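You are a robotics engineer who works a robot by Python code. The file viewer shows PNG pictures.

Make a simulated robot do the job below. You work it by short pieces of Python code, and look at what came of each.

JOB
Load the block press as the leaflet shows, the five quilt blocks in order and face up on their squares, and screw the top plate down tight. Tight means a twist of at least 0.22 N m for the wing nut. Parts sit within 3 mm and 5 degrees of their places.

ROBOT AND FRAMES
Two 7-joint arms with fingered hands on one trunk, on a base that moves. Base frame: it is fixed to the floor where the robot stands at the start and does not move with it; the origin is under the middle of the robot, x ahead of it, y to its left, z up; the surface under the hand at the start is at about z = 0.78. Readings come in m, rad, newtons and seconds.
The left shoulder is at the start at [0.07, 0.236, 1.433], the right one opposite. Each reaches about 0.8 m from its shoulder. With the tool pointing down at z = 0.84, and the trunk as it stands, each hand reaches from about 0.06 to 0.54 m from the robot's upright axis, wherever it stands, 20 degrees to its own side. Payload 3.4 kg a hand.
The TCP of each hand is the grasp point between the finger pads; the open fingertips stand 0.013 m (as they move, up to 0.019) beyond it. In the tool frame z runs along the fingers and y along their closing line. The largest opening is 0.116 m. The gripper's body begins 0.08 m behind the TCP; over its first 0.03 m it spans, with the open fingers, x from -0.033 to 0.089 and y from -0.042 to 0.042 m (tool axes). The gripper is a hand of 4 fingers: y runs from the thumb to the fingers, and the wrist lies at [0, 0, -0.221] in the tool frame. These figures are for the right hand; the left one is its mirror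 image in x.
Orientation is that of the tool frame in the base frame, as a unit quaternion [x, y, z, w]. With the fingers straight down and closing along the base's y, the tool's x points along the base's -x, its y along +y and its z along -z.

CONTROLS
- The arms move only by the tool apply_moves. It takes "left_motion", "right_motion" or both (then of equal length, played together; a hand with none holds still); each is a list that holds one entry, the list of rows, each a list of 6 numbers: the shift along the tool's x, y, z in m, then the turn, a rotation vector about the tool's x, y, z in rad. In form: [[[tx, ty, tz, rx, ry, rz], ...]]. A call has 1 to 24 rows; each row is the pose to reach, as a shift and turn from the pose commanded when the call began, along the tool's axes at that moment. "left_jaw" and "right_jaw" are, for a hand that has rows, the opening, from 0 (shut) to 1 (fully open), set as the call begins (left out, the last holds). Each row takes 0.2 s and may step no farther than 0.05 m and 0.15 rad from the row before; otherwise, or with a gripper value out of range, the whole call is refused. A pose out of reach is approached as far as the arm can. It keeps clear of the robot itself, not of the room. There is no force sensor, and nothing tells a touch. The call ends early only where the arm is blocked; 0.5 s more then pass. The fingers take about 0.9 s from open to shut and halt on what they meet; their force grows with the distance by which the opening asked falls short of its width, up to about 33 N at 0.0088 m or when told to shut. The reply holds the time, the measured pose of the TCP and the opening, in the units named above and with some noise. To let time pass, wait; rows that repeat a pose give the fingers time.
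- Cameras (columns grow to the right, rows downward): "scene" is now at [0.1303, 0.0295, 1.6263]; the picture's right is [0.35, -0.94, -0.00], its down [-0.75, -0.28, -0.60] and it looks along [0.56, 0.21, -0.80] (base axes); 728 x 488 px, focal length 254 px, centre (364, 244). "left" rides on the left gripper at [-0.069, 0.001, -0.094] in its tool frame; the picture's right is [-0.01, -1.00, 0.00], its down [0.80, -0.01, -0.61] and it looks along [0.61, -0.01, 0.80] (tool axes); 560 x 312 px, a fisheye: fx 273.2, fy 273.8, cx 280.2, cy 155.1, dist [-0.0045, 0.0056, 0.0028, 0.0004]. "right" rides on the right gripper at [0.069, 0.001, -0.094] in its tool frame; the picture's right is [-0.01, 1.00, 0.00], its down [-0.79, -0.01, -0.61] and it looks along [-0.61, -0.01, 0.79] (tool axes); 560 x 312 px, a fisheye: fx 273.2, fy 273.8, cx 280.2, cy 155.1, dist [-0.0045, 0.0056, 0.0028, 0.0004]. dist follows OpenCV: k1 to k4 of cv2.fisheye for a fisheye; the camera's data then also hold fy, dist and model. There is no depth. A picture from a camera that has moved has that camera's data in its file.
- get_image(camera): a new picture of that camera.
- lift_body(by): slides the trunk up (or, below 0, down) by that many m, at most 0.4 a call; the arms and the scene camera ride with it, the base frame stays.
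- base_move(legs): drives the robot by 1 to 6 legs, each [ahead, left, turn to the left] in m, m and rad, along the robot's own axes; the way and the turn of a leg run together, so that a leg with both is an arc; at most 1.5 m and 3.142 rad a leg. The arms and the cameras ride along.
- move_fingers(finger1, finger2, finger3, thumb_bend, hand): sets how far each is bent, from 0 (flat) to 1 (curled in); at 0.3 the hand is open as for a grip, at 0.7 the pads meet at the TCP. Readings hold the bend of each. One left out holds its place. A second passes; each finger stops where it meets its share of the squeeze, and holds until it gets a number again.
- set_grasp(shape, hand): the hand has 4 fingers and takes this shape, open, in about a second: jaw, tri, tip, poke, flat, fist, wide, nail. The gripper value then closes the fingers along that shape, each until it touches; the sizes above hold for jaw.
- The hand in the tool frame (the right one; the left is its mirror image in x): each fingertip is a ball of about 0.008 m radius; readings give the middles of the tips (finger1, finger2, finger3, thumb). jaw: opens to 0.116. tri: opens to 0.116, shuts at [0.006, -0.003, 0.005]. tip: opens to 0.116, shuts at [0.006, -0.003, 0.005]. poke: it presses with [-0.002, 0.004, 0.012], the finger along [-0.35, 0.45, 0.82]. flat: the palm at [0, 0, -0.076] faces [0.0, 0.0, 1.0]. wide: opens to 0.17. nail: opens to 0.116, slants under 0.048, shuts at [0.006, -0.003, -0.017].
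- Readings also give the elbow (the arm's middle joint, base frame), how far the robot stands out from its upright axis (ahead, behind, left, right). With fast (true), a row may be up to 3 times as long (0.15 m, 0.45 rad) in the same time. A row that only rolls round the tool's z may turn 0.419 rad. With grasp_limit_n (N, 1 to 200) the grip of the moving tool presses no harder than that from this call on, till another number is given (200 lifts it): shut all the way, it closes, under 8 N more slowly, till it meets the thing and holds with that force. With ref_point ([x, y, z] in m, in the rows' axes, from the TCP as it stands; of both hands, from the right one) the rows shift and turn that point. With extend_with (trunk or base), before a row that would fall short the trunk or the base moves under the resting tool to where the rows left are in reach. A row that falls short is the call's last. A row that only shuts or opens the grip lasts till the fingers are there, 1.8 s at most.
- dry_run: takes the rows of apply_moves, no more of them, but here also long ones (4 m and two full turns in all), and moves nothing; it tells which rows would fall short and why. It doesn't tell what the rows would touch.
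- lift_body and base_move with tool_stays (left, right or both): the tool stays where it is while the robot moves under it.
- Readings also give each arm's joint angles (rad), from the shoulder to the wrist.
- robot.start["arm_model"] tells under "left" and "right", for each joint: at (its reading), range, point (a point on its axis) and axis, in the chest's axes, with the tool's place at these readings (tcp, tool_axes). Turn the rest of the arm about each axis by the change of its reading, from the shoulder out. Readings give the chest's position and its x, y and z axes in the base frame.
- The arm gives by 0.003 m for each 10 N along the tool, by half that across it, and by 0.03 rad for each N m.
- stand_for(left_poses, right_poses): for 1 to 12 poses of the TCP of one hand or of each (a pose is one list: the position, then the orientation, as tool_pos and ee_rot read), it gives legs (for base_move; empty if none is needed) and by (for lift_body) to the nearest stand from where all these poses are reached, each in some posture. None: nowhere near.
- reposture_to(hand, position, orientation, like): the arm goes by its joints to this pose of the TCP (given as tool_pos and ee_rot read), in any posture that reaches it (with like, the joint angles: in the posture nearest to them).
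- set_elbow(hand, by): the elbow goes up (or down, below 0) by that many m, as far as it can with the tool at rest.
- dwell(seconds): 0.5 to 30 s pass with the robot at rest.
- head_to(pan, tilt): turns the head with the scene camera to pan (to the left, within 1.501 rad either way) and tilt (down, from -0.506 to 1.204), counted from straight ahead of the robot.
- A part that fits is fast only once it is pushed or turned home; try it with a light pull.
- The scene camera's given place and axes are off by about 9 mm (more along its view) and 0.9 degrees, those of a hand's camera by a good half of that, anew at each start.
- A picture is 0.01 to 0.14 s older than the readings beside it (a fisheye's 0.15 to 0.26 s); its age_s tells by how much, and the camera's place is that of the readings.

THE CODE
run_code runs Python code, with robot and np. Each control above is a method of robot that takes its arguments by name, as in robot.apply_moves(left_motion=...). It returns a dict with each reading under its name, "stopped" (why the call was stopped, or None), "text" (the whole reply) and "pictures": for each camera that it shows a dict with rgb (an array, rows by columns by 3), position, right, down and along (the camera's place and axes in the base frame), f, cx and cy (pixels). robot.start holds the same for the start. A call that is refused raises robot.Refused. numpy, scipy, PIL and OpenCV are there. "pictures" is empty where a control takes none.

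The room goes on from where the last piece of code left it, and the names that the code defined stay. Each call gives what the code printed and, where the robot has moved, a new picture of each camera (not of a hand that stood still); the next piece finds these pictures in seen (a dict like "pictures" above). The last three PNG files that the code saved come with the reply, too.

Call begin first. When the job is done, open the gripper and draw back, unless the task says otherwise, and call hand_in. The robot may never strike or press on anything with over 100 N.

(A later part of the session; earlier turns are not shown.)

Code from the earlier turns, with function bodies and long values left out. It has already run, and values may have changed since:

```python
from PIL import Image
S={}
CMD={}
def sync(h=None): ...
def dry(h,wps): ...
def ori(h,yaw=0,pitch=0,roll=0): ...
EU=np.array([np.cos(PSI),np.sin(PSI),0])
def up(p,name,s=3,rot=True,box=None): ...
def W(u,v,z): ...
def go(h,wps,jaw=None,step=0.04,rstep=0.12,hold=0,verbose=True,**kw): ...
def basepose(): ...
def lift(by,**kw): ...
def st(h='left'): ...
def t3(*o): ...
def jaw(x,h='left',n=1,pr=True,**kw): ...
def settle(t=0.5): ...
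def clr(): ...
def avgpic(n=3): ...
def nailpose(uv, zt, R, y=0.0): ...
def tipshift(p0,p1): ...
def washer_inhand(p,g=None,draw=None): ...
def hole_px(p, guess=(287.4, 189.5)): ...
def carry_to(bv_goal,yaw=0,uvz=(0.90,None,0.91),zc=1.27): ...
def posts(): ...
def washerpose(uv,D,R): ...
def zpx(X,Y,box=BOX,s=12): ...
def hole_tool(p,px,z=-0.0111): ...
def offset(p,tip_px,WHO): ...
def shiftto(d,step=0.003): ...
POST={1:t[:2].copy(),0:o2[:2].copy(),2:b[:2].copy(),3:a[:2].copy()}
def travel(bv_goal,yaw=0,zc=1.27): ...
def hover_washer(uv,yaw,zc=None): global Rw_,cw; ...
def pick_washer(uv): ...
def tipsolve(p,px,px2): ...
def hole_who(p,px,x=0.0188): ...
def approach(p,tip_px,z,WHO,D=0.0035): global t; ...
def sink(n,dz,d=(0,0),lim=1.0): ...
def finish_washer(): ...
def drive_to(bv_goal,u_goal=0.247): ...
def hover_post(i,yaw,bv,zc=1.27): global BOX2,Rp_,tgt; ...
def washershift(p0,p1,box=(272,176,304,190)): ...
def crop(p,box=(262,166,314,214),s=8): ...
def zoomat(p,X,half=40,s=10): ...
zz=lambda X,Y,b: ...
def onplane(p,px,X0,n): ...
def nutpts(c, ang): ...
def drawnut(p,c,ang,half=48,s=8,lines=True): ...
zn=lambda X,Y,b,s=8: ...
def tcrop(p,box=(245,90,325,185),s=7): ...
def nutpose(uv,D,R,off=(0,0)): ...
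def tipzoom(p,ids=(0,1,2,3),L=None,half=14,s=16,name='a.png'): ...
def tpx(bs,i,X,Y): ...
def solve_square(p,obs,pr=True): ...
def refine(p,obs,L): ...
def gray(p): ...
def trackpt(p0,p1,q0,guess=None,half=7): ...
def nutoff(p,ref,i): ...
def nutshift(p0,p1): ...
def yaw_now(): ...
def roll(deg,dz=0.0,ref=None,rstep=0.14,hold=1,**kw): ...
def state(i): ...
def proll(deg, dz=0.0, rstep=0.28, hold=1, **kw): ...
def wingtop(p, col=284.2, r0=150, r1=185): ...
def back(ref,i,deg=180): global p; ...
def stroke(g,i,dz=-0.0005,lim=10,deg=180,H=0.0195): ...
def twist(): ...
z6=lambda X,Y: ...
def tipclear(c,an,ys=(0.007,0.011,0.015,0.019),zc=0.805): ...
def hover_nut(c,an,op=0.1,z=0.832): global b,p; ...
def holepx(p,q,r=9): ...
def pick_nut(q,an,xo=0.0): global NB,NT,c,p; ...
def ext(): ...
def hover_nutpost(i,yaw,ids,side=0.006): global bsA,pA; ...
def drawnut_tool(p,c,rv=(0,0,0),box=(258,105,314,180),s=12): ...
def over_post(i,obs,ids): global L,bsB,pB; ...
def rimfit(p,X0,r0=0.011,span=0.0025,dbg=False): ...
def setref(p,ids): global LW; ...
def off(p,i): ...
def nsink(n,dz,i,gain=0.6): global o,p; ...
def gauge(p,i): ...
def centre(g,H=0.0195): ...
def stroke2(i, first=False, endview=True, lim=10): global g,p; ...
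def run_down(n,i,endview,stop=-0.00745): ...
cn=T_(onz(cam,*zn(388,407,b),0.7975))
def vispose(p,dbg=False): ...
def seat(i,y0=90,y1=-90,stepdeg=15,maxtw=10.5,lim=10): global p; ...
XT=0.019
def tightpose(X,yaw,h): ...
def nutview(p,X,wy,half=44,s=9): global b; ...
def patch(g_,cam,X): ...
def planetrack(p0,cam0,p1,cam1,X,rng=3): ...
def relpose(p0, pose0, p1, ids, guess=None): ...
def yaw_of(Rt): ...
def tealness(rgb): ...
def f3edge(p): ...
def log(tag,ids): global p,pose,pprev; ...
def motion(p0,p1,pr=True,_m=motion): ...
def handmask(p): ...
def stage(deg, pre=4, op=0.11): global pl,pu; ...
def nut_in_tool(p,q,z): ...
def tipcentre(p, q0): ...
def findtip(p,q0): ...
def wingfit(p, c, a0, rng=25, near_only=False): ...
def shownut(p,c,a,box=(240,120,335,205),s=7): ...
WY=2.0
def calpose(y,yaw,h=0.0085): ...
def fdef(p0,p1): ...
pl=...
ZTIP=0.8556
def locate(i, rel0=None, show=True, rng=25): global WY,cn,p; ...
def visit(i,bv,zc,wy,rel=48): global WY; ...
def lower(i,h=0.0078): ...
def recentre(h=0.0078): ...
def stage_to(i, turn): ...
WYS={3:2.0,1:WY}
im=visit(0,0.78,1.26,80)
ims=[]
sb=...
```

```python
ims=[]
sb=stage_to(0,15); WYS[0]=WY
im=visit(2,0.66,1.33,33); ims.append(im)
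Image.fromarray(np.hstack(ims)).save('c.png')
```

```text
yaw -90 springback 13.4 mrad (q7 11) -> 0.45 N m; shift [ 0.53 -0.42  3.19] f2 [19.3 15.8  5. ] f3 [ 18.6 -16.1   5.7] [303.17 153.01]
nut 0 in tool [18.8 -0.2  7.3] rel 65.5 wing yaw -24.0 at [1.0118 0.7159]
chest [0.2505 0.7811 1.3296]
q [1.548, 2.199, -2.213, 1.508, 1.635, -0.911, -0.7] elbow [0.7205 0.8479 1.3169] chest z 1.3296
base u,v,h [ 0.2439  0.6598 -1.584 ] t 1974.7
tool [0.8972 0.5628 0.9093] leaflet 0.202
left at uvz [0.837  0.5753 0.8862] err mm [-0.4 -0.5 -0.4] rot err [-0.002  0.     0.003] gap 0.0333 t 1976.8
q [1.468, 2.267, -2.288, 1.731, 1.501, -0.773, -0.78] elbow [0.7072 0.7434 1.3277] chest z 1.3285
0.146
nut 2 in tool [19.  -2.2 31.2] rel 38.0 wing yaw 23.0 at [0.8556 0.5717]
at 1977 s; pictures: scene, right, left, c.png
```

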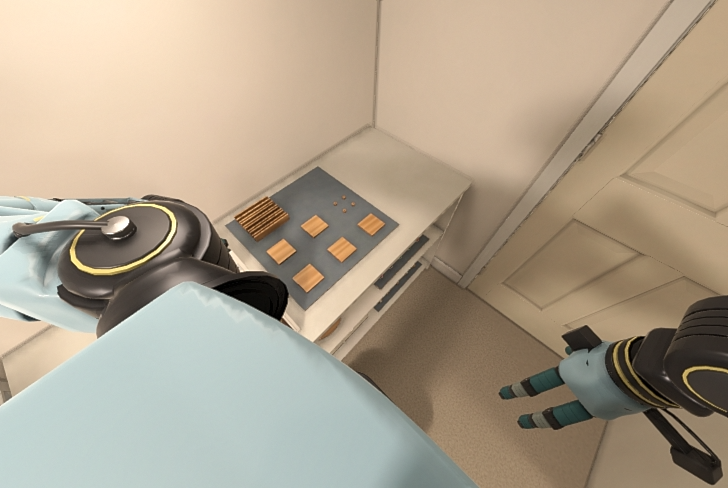

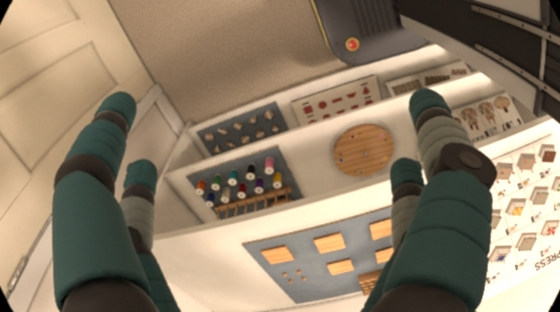

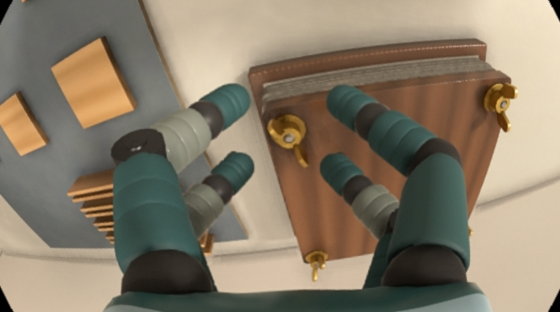

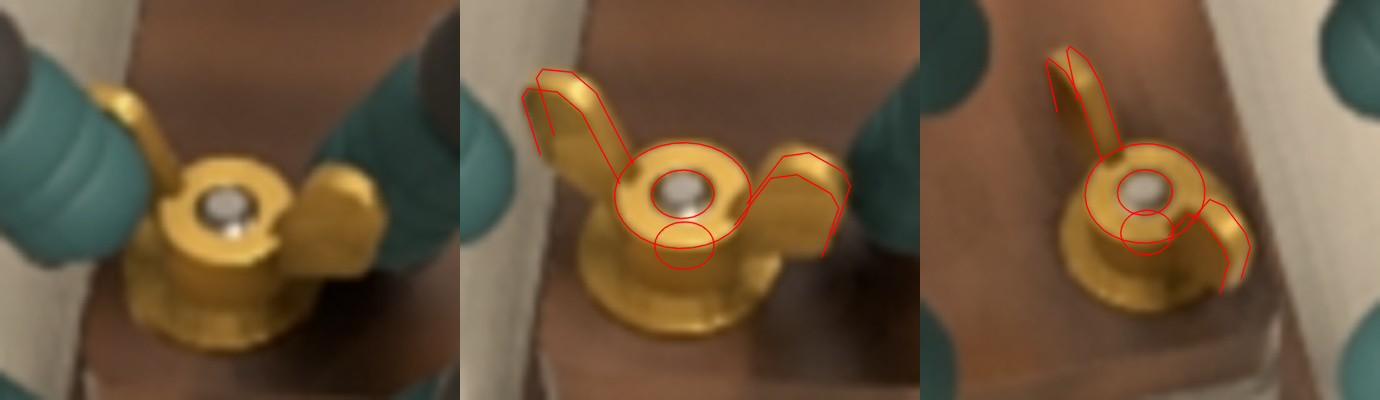

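```python
def stage_to(i,turn):
    rel=(WY-yaw_now()+90)%180-90; rel=rel if rel>0 else rel+180
    pre=max(0,rel-63); deg=turn+66-rel; assert S['left_joint angles'][6]-np.radians(deg)>-2.9,(yaw_now(),deg)
    sb=stage(deg,pre=pre); ims.append(tcrop(pl,(240,125,332,205),5)); ims.append(locate(i,rel0=66,rng=14)); return sb
ims=[]; lower(2)
for k,tn in enumerate((28,20,18,15)):
    sb=stage_to(2,tn); recentre()
    if sb>0.0122: break
Image.fromarray(np.hstack(ims[-4:])).save('a.png'); print(clr())
```

```text
nut 2 in tool [17.3  0.5  7.5] rel 40.0 wing yaw 25.0 at [0.8544 0.5716]
yaw -69 springback 2.8 mrad (q7 7) -> 0.09 N m; shift [-0.17 -1.94 -0.23] f2 [18.6 14.   5.4] f3 [ 18.5 -15.6   4.9] [303.52 152.66]
nut 2 in tool [18.8 -0.9  7.8] rel 63.5 wing yaw -5.5 at [0.8561 0.5722]
yaw -91 springback 11.5 mrad (q7 11) -> 0.38 N m; shift [-1.1   0.27  0.96] f2 [18.5 16.1  4.5] f3 [ 18.8 -15.6   4.8] [302.88 153.16]
nut 2 in tool [19.5 -0.2  8.5] rel 65.5 wing yaw -26.0 at [0.857  0.5728]
yaw -110 springback 20.3 mrad (q7 14) -> 0.68 N m; shift [-0.19 -0.21  0.16] f2 [19.1 16.2  4.7] f3 [ 18.7 -16.3   5.4] [302.82 153.  ]
nut 2 in tool [18.   0.4  8. ] rel 66.0 wing yaw -44.0 at [0.856  0.5732]
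0.157
at 2010 s; pictures: scene, left, a.png
```

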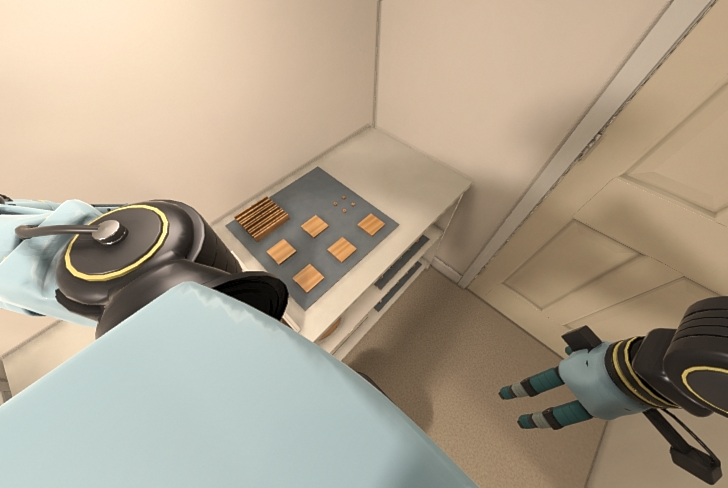

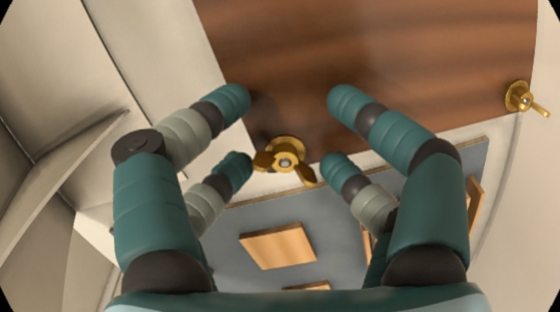

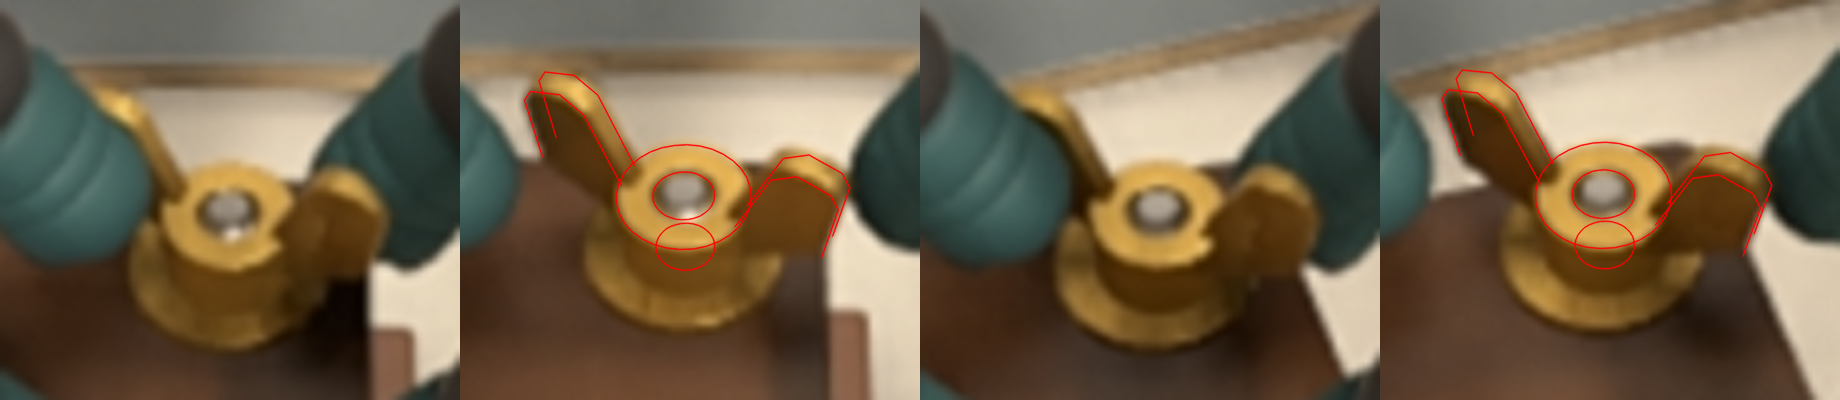

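```python
WYS[2]=WY
def recheck(i,bv,zc,first=6,rel=55):
    global ims
    im=visit(i,bv,zc,WYS[i],rel=rel); ims=[]
    assert abs(cn[0]-0.019)<0.005 and abs(cn[1])<0.005 and abs(WY-yaw_now()-rel)<10
    lower(i); w0=WY
    sb=stage_to(i,first); recentre(); WYS[i]=WY; print('turned',round(w0-WY,1))
    Image.fromarray(np.hstack([im]+ims)).save('a.png')
recheck(3,0.80,1.33)
```

```text
q [1.408, 2.145, -2.173, 1.506, 1.747, -0.845, -0.724] elbow [0.7248 0.7135 1.3291] chest z 1.3243
base u,v,h [ 0.2521  0.7992 -1.578 ] t 2019.0
tool [0.9055 0.7014 0.9117] leaflet 0.211
left at uvz [0.851  0.7347 0.8863] err mm [ 0.4 -1.1 -0.3] rot err [ 0.002 -0.001  0.004] gap 0.0323 t 2021.6
q [1.354, 2.264, -2.25, 1.723, 1.6, -0.716, -1.517] elbow [0.7162 0.8811 1.3374] chest z 1.3198
0.159
nut 3 in tool [18.3 -1.8 31.1] rel 49.0 wing yaw -4.0 at [0.863  0.7216]
nut 3 in tool [19.4  0.1  6.8] rel 54.0 wing yaw 1.0 at [0.8623 0.7218]
yaw -71 springback 11.5 mrad (q7 10) -> 0.38 N m; shift [0.02 0.13 0.47] f2 [18.7 15.2  5. ] f3 [ 18.7 -15.5   5.1] [303.45 152.48]
nut 3 in tool [18.9 -0.1  8.1] rel 65.5 wing yaw -5.5 at [0.8626 0.7212]
turned 6.5
at 2031 s; pictures: scene, right, left, a.png
```

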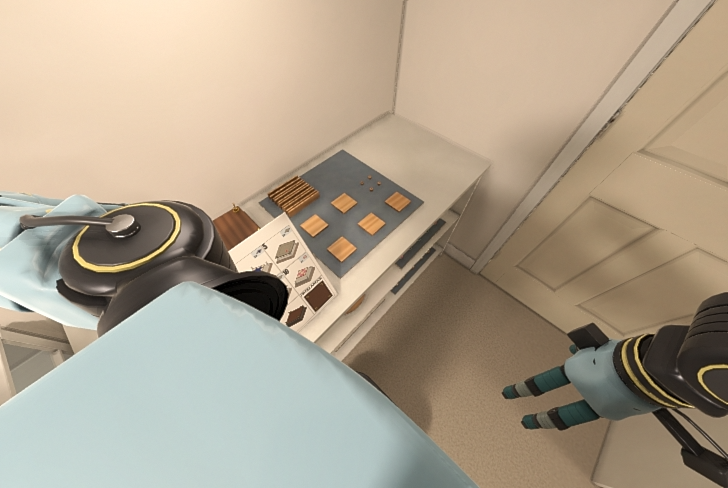

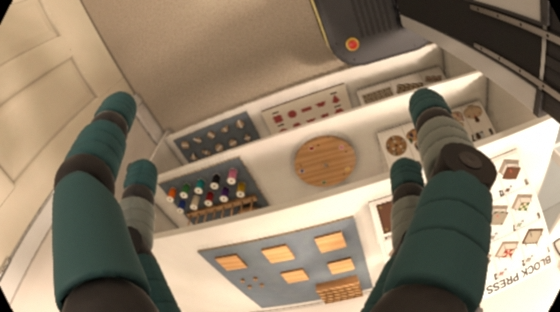

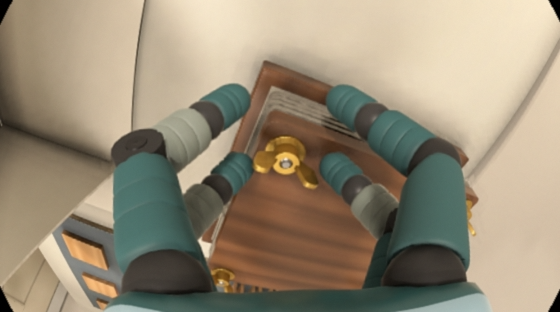

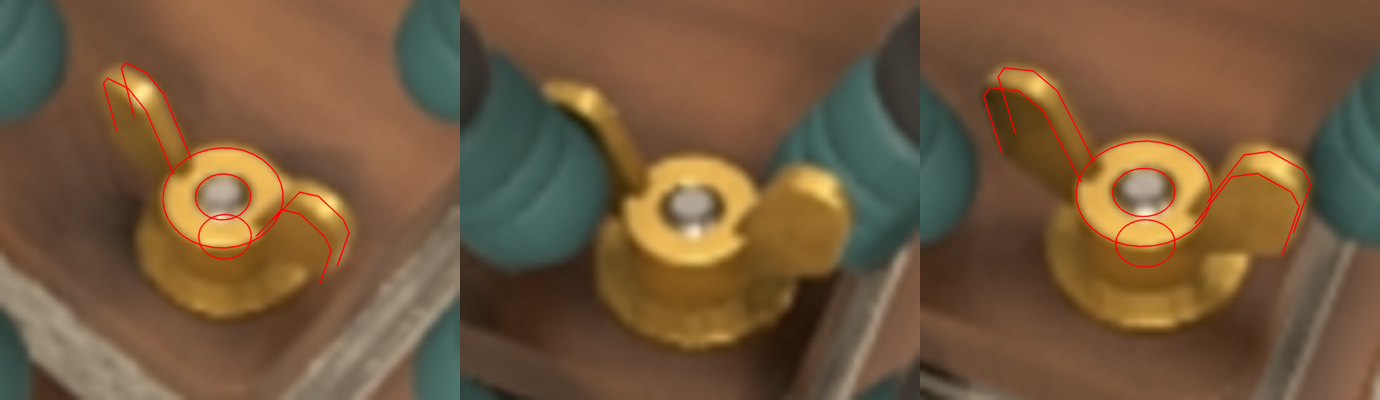

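```python
ims=[]; sb=stage_to(3,10); WYS[3]=WY
recheck(0,0.78,1.26,first=4)
```

```text
yaw -82 springback 12.7 mrad (q7 18) -> 0.42 N m; shift [1.06 0.5  0.35] f2 [19.5 16.8  5. ] f3 [ 19.  -16.7   4.7] [303.14 153.06]
nut 3 in tool [18.2  0.2  7.6] rel 69.0 wing yaw -12.5 at [0.8627 0.7217]
left at uvz [1.0091 0.7348 0.8853] err mm [ 0.6  0.1 -1.3] rot err [ 0.002  0.003 -0.   ] gap 0.0327 t 2043.7
q [2.189, 2.016, -2.576, 0.684, 1.747, -1.105, -2.613] elbow [0.7387 0.7991 1.2385] chest z 1.3201
0.197
nut 0 in tool [20.5 -0.6 30.5] rel 55.5 wing yaw -23.5 at [1.0129 0.7147]
nut 0 in tool [18.4  0.6  7.6] rel 55.0 wing yaw -24.0 at [1.0127 0.7151]
Traceback (most recent call last):
  File "code267", line 2, in <module>
    recheck(0,0.78,1.26,first=4)
    ~~~~~~~^^^^^^^^^^^^^^^^^^^^^
  File "code266", line 7, in recheck
    sb=stage_to(i,first); recentre(); WYS[i]=WY; print('turned',round(w0-WY,1))
  File "code265", line 3, in stage_to
    pre=max(0,rel-63); deg=turn+66-rel; assert S['left_joint angles'][6]-np.radians(deg)>-2.9,(yaw_now(),deg)
                                               ^^^^^^^^^^^^^^^^^^^^^^^^^^^^^^^^^^^^^^^^^^^^^^
AssertionError: (np.float64(-79.0), np.float64(15.0))
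at 2047 s; pictures: scene, left
```

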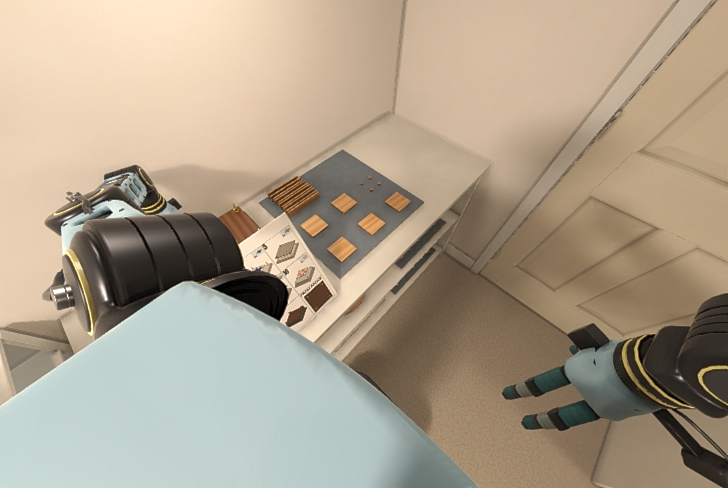

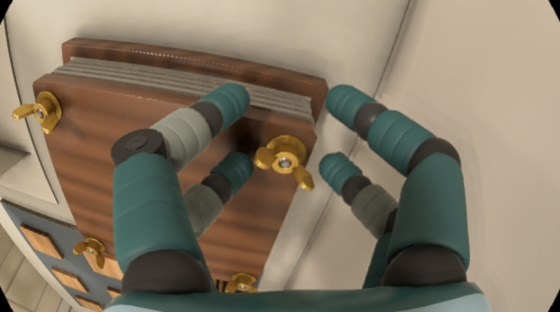

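```python
st()
C=CMD['left'][0]+CMD['left'][1].apply([XT,0.0003,0]); R_=ori('left',np.radians(yaw_now()-16)); t_=dry('left',[(C-R_.apply([XT,0.0003,0]),R_)])['text']
def stage_to(i,turn,qlim=-2.97):
    rel=(WY-yaw_now()+90)%180-90; rel=rel if rel>0 else rel+180
    pre=max(0,rel-63); deg=turn+66-rel; assert S['left_joint angles'][6]-np.radians(deg)>qlim,(yaw_now(),deg)
    sb=stage(deg,pre=pre); ims.append(tcrop(pl,(240,125,332,205),5)); ims.append(locate(i,rel0=66,rng=14)); return sb
if t_.startswith('every row'):
    ims=[]; w0=WY; sb=stage_to(0,4); WYS[0]=WY; print('turned',w0-WY); st(); Image.fromarray(np.hstack(ims)).save('a.png')
```

```text
q [2.524, 2.08, -2.571, 0.517, 1.45, -1.164, -2.686] elbow [0.7325 0.7758 1.2097] chest z 1.3201
every row is in reach
left fingertips at the last pose, as now bent (base frame): [[1.053, 0.665, 0.857], [1.045, 0.628, 0.858], [1.094, 0.619, 0.858], [1.1, 0.657, 0.857]]
yaw -94 springback 16.2 mrad (q7 12) -> 0.54 N m; shift [1.07 0.63 0.27] f2 [19.7 15.8  4.9] f3 [ 19.2 -16.1   5.3] [303.77 152.7 ]
nut 0 in tool [18.3 -0.6  7.3] rel 69.5 wing yaw -24.5 at [1.0122 0.7155]
turned 0.5
q [2.632, 2.107, -2.436, 0.456, 1.248, -1.211, -2.998] elbow [0.7312 0.7675 1.1978] chest z 1.3182
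at 2054 s; pictures: scene, left, a.png
```

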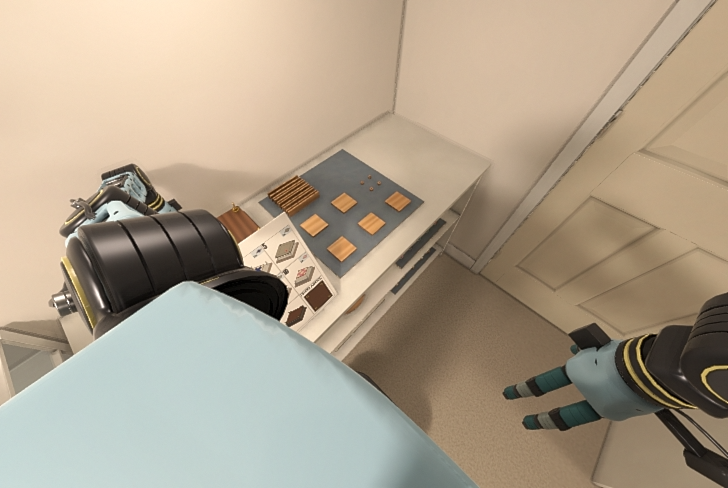

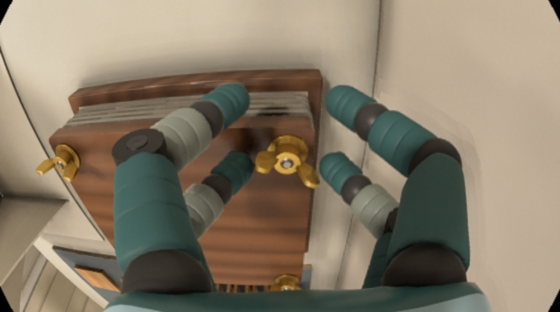

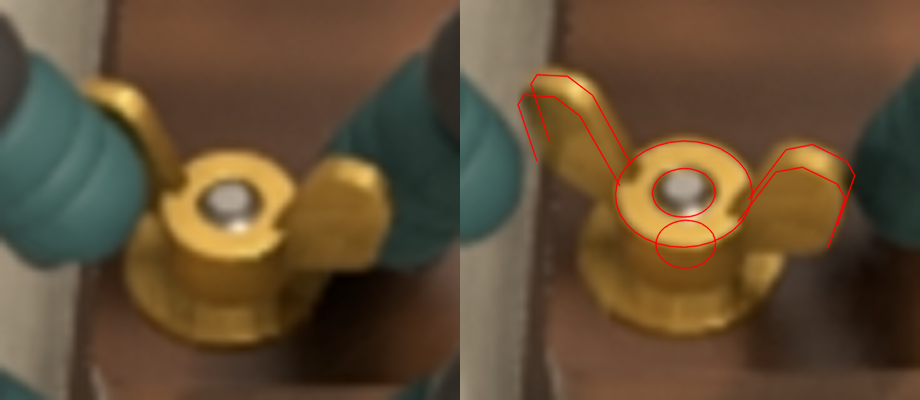

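```python
roll(12,0,ref=(XT,0.0003,0),rstep=0.08); shiftto([0,0,0.018],0.006); shiftto([-0.03,0,0.012],0.008)
lift(1.26-S['chest position'][2],tool_stays='left'); st()
def visit(i,bv,zc,wy,rel=48,yaw=None):
    global WY
    WY=wy; yaw=(wy-rel+90)%180-90 if yaw is None else yaw; jaw(0.28,n=1,pr=False); shiftto([0,0,0.015],0.008)
    if abs(basepose()[1]-bv)>0.03: travel(bv,np.radians(0),zc)
    X=W(*POST[i],ZTIP); P_,R_=tightpose(X,yaw,0.045); go('left',[(P_-0.03*EU,R_,0.015),(P_,R_,0.01),(P_-[0,0,0.014],R_,0.006)],rstep=0.12,hold=2); st(); print(clr())
    return locate(i)
im=visit(1,0.63,1.26,WYS[1],yaw=96); Image.fromarray(im).save('a.png')
```

```text
chest [0.2518 0.7998 1.2624]
q [2.171, 2.33, -1.976, 1.164, 1.18, -1.464, -2.484] elbow [0.7052 0.86   1.1571] chest z 1.2624
q [1.824, 2.421, -1.977, 1.648, 1.356, -1.356, -0.703] elbow [0.6887 0.9064 1.201 ] chest z 1.2599
base u,v,h [ 0.2416  0.631  -1.579 ] t 2066.4
tool [0.8936 0.5267 0.9083] leaflet 0.148
left at uvz [1.0082 0.5493 0.8868] err mm [0.8 1.7 0.2] rot err [0.    0.    0.001] gap 0.0328 t 2070.9
q [2.142, 2.114, -2.129, 0.866, 1.388, -1.344, 0.541] elbow [0.7253 0.6469 1.1809] chest z 1.2616
0.147
nut 1 in tool [16.  -1.  31.7] rel 56.0 wing yaw 152.0 at [1.0062 0.5643]
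at 2071 s; pictures: scene, right, left, a.png
```

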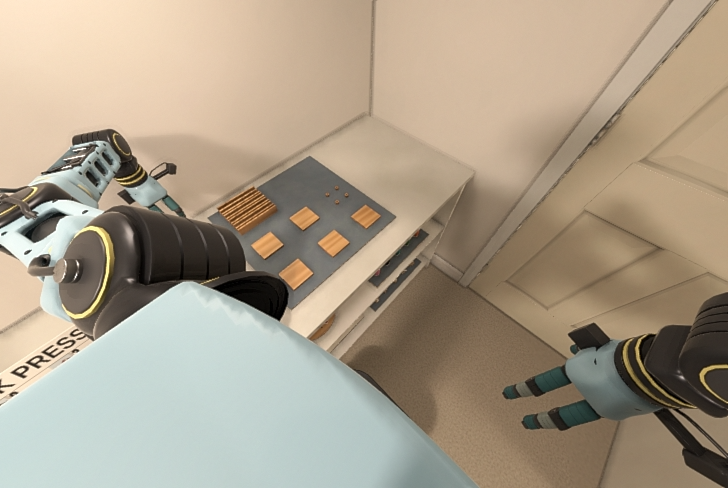

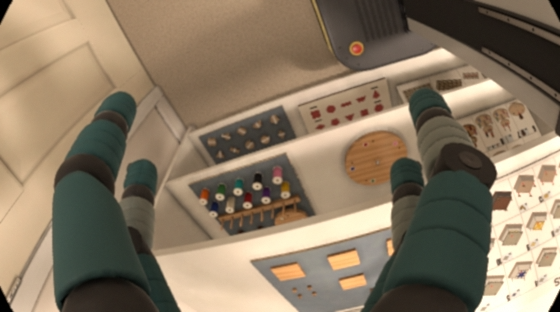

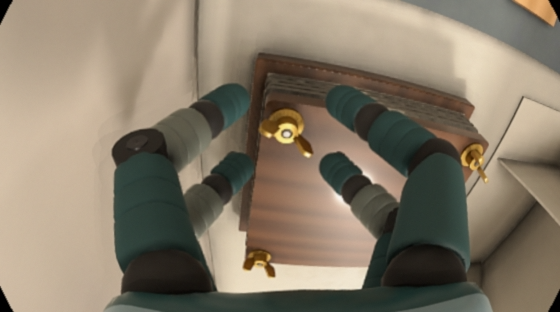

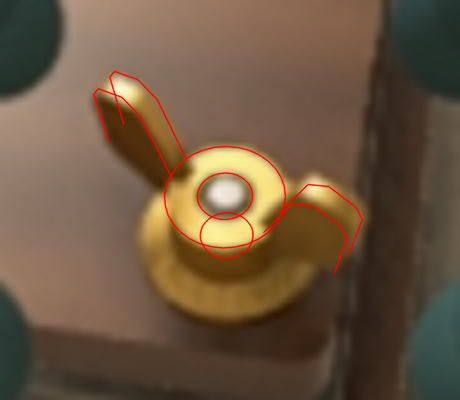

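```python
ims=[]; lower(1); w0=WY; sb=stage_to(1,6); print('turned',w0-WY); recentre()
if sb<0.0115: sb=stage_to(1,10)
WYS[1]=WY; st(); print(clr()); Image.fromarray(np.hstack(ims)).save('a.png')
```

```text
nut 1 in tool [18.5  0.2  8.2] rel 56.0 wing yaw 152.0 at [1.0063 0.5647]
yaw 80 springback 13.4 mrad (q7 13) -> 0.45 N m; shift [-0.72  0.13  0.32] f2 [19.2 16.2  4.6] f3 [ 18.1 -16.2   5.3] [304.05 153.36]
nut 1 in tool [18.8  0.   8.1] rel 64.5 wing yaw 144.5 at [1.0054 0.5633]
turned 7.5
q [2.192, 2.117, -2.225, 0.853, 1.398, -1.292, 0.271] elbow [0.7252 0.6446 1.1737] chest z 1.2616
0.138
at 2081 s; pictures: scene, left, a.png
```

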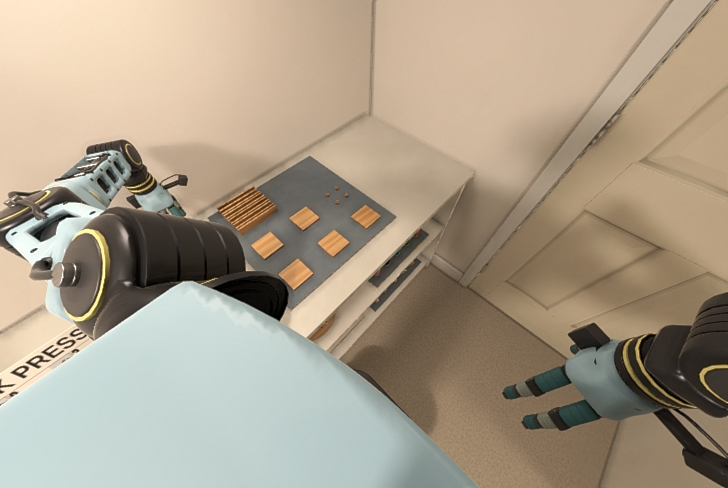

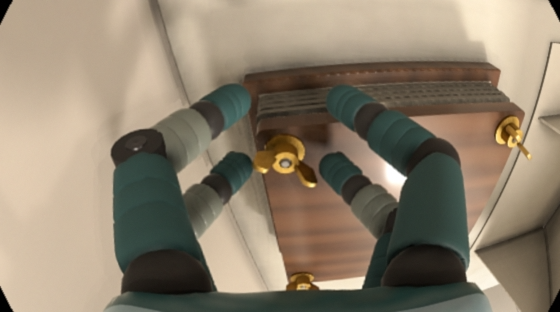

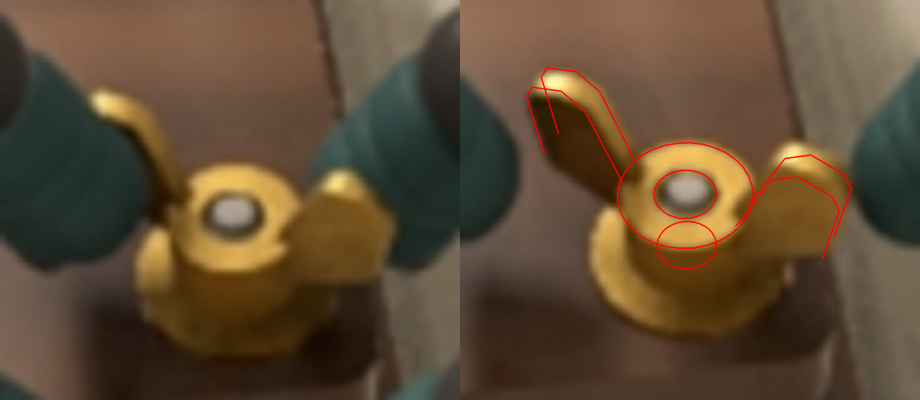

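```python
shiftto([0,0,0.025],0.008); shiftto([-0.04,0,0.01],0.01)
lift(0.10); sync('left'); st(); print(clr())
jaw(0.9,n=3,pr=False)
go('left',[(W(0.925,0.545,0.97),ori('left',np.pi/2),0.02)],hold=2); st(); print(clr())
pF=avgpic(3); up(pF,'a.png',3,True)
```

```text
chest [0.246  0.6309 1.3594]
q [2.0, 2.295, -2.002, 1.26, 1.326, -1.395, 0.454] elbow [0.7033 0.6969 1.2804] chest z 1.3594
0.237
left at uvz [0.9235 0.5442 0.9703] err mm [-1.5 -0.8  0.3] rot err [-0.004 -0.002 -0.001] gap 0.1048 t 2088.5
q [2.002, 2.403, -2.066, 1.429, 1.281, -1.337, 0.719] elbow [0.6812 0.7212 1.2685] chest z 1.3595
0.215
at 2089 s; pictures: scene, right, left, a.png
```

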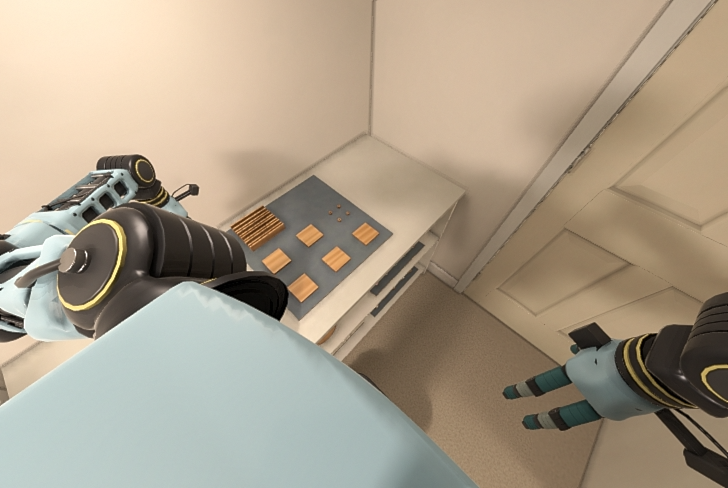

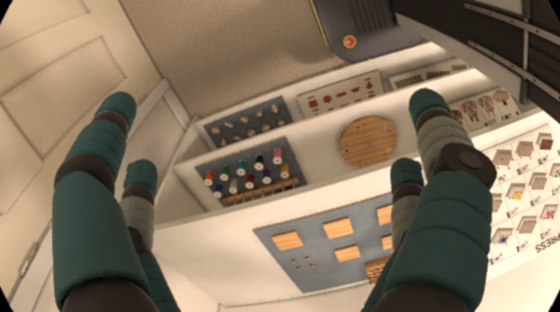

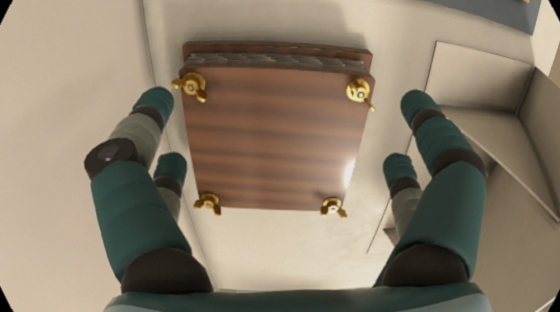

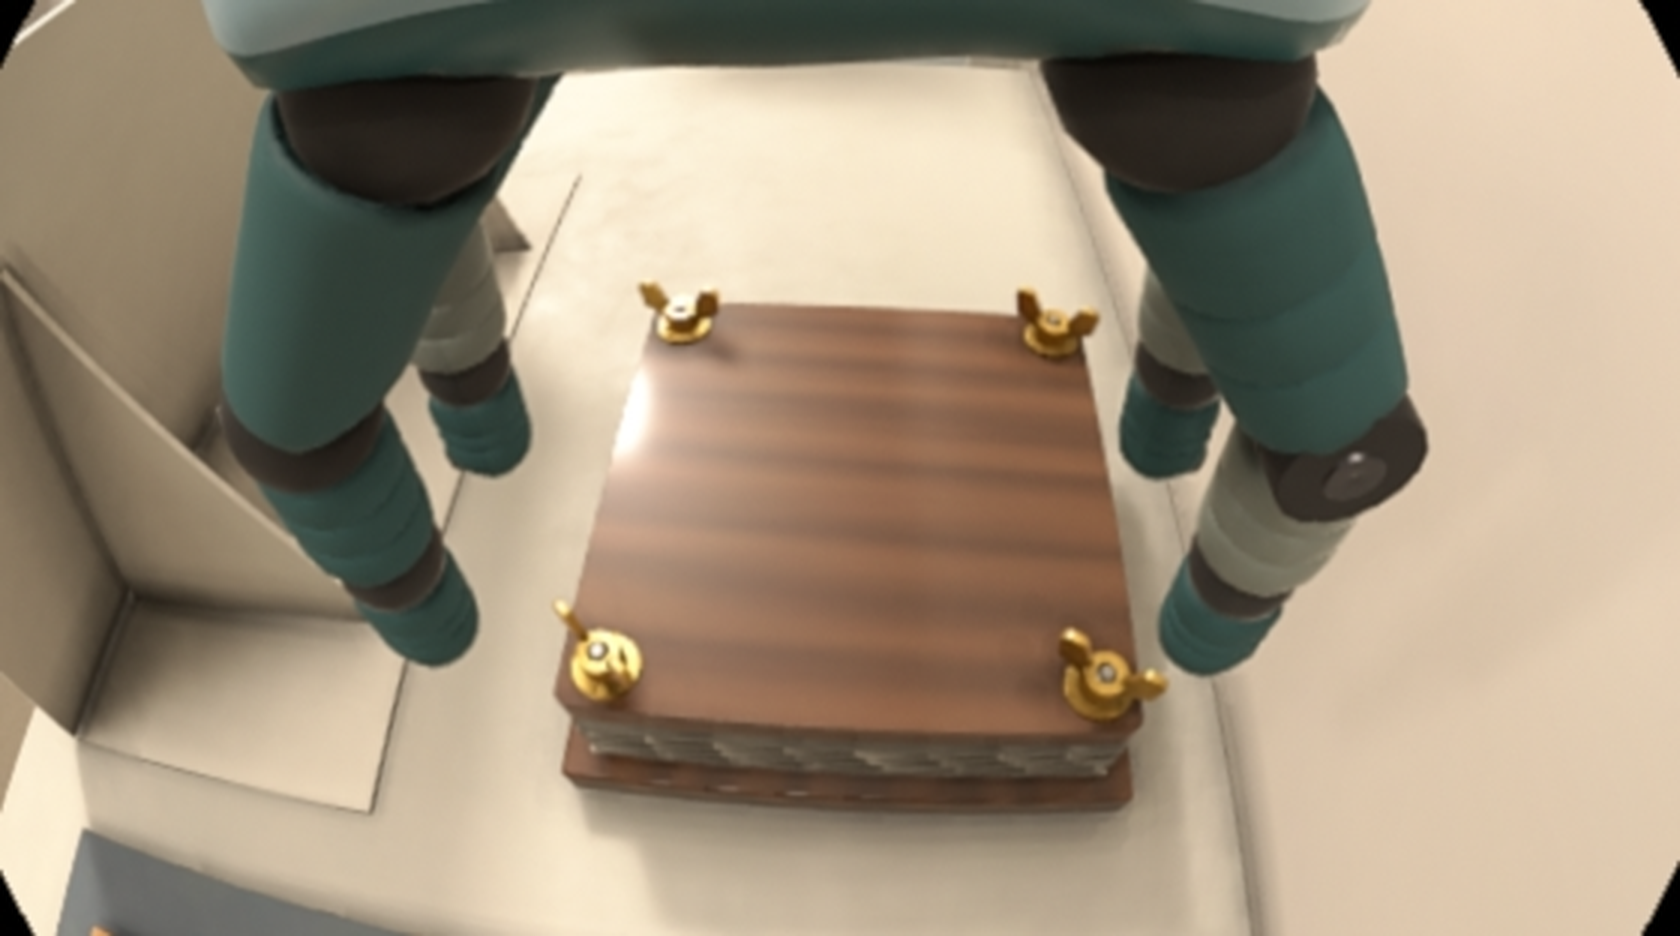

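```python
obs={3:(560-681/3-.5,312-312/3-.5),0:(560-1053/3-.5,312-319/3-.5),2:(560-597/3-.5,312-650/3-.5),1:(560-1107/3-.5,312-674/3-.5)}
LF=solve_square(pF,{k:np.array(v) for k,v in obs.items()})
jaw(1.0,n=3,pr=False)
lift(0.075); sync('left')
go('left',[(W(0.90,0.50,1.13),None,0.02)],hold=2); st(); print(clr())
settle(3); pG=avgpic(2); up(pG,'a.png',3,True)
```

```text
square [ 0.9345  0.6433  0.8549 -0.0457 -0.0055 -0.0089] res [-0.1  3.5 -0.4 -2.6 -0.  -2.4  0.8  1.9 -1.4 -2.2 -0.2]
NOTE None ['right hand out of reach, approached as far as the arm can: row 1']
chest [0.2455 0.6294 1.4332]
left at uvz [0.8997 0.5    1.1309] err mm [-0.3 -0.   0.9] rot err [ 0.    -0.003  0.   ] gap 0.1158 t 2093.1
q [1.923, 2.388, -1.857, 1.674, 1.312, -1.553, 0.906] elbow [0.6882 0.7246 1.3613] chest z 1.4342
Traceback (most recent call last):
  File "code272", line 5, in <module>
    go('left',[(W(0.90,0.50,1.13),None,0.02)],hold=2); st(); print(clr())
                                                                   ~~~^^
  File "code73", line 4, in clr
    P_,R_,pts,_=fkw(S['left_joint angles']); return clear(pts)
                                                    ~~~~~^^^^^
  File "code55", line 11, in clear
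    def clear(pts): return round(min(segdist(pts[1],pts[3],*LF),segdist(pts[3],pts[5],*LF)),3)
                                     ~~~~~~~^^^^^^^^^^^^^^^^^^^
TypeError: segdist() takes from 4 to 5 positional arguments but 6 were given
at 2093 s; pictures: scene, right, left
```

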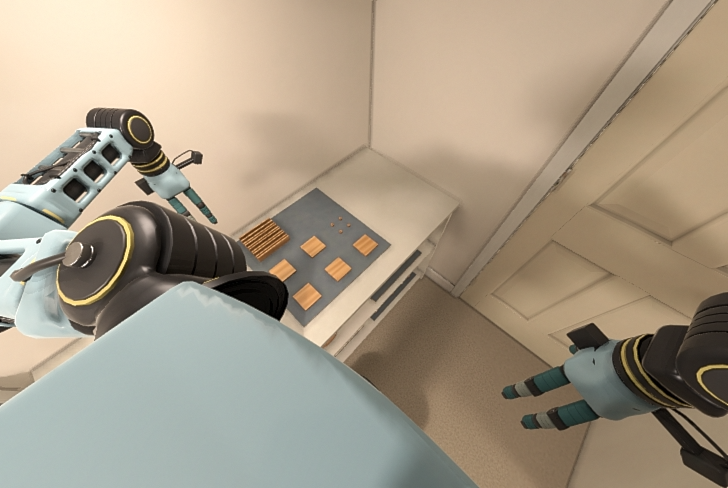

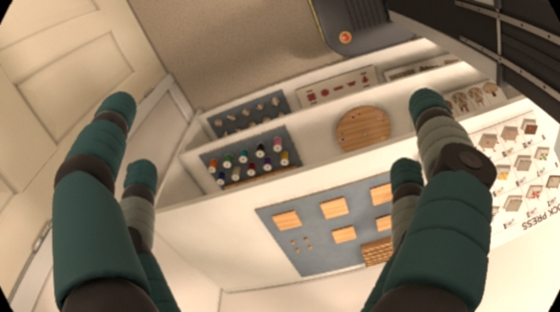

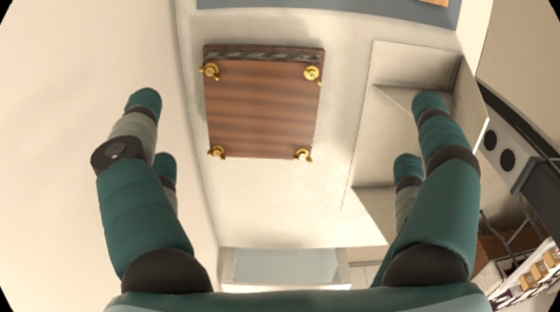

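```python
settle(4); pG=avgpic(3); up(pG,'a.png',7,True,box=(180,25,350,180))
```

```text
at 2098 s; pictures: scene, a.png
```

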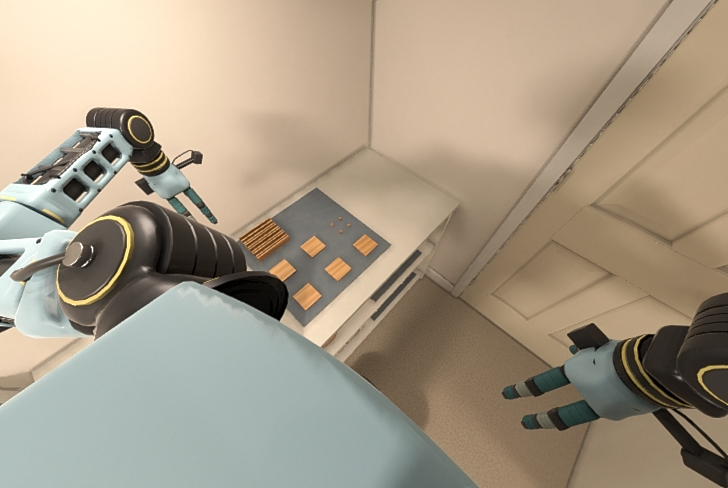

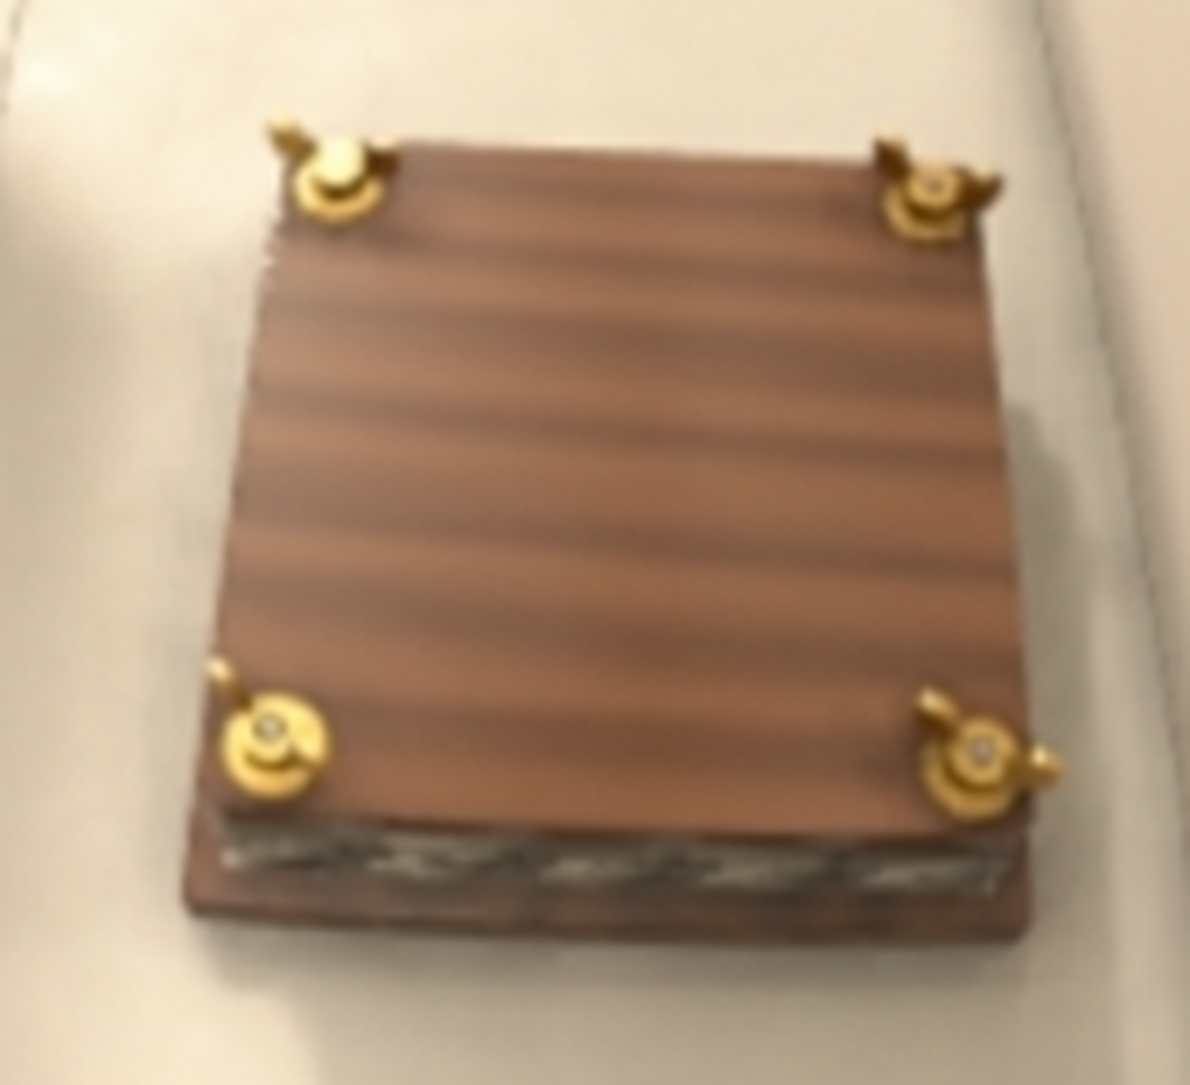

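Request:
hand_in()

```text
Handed in.
```

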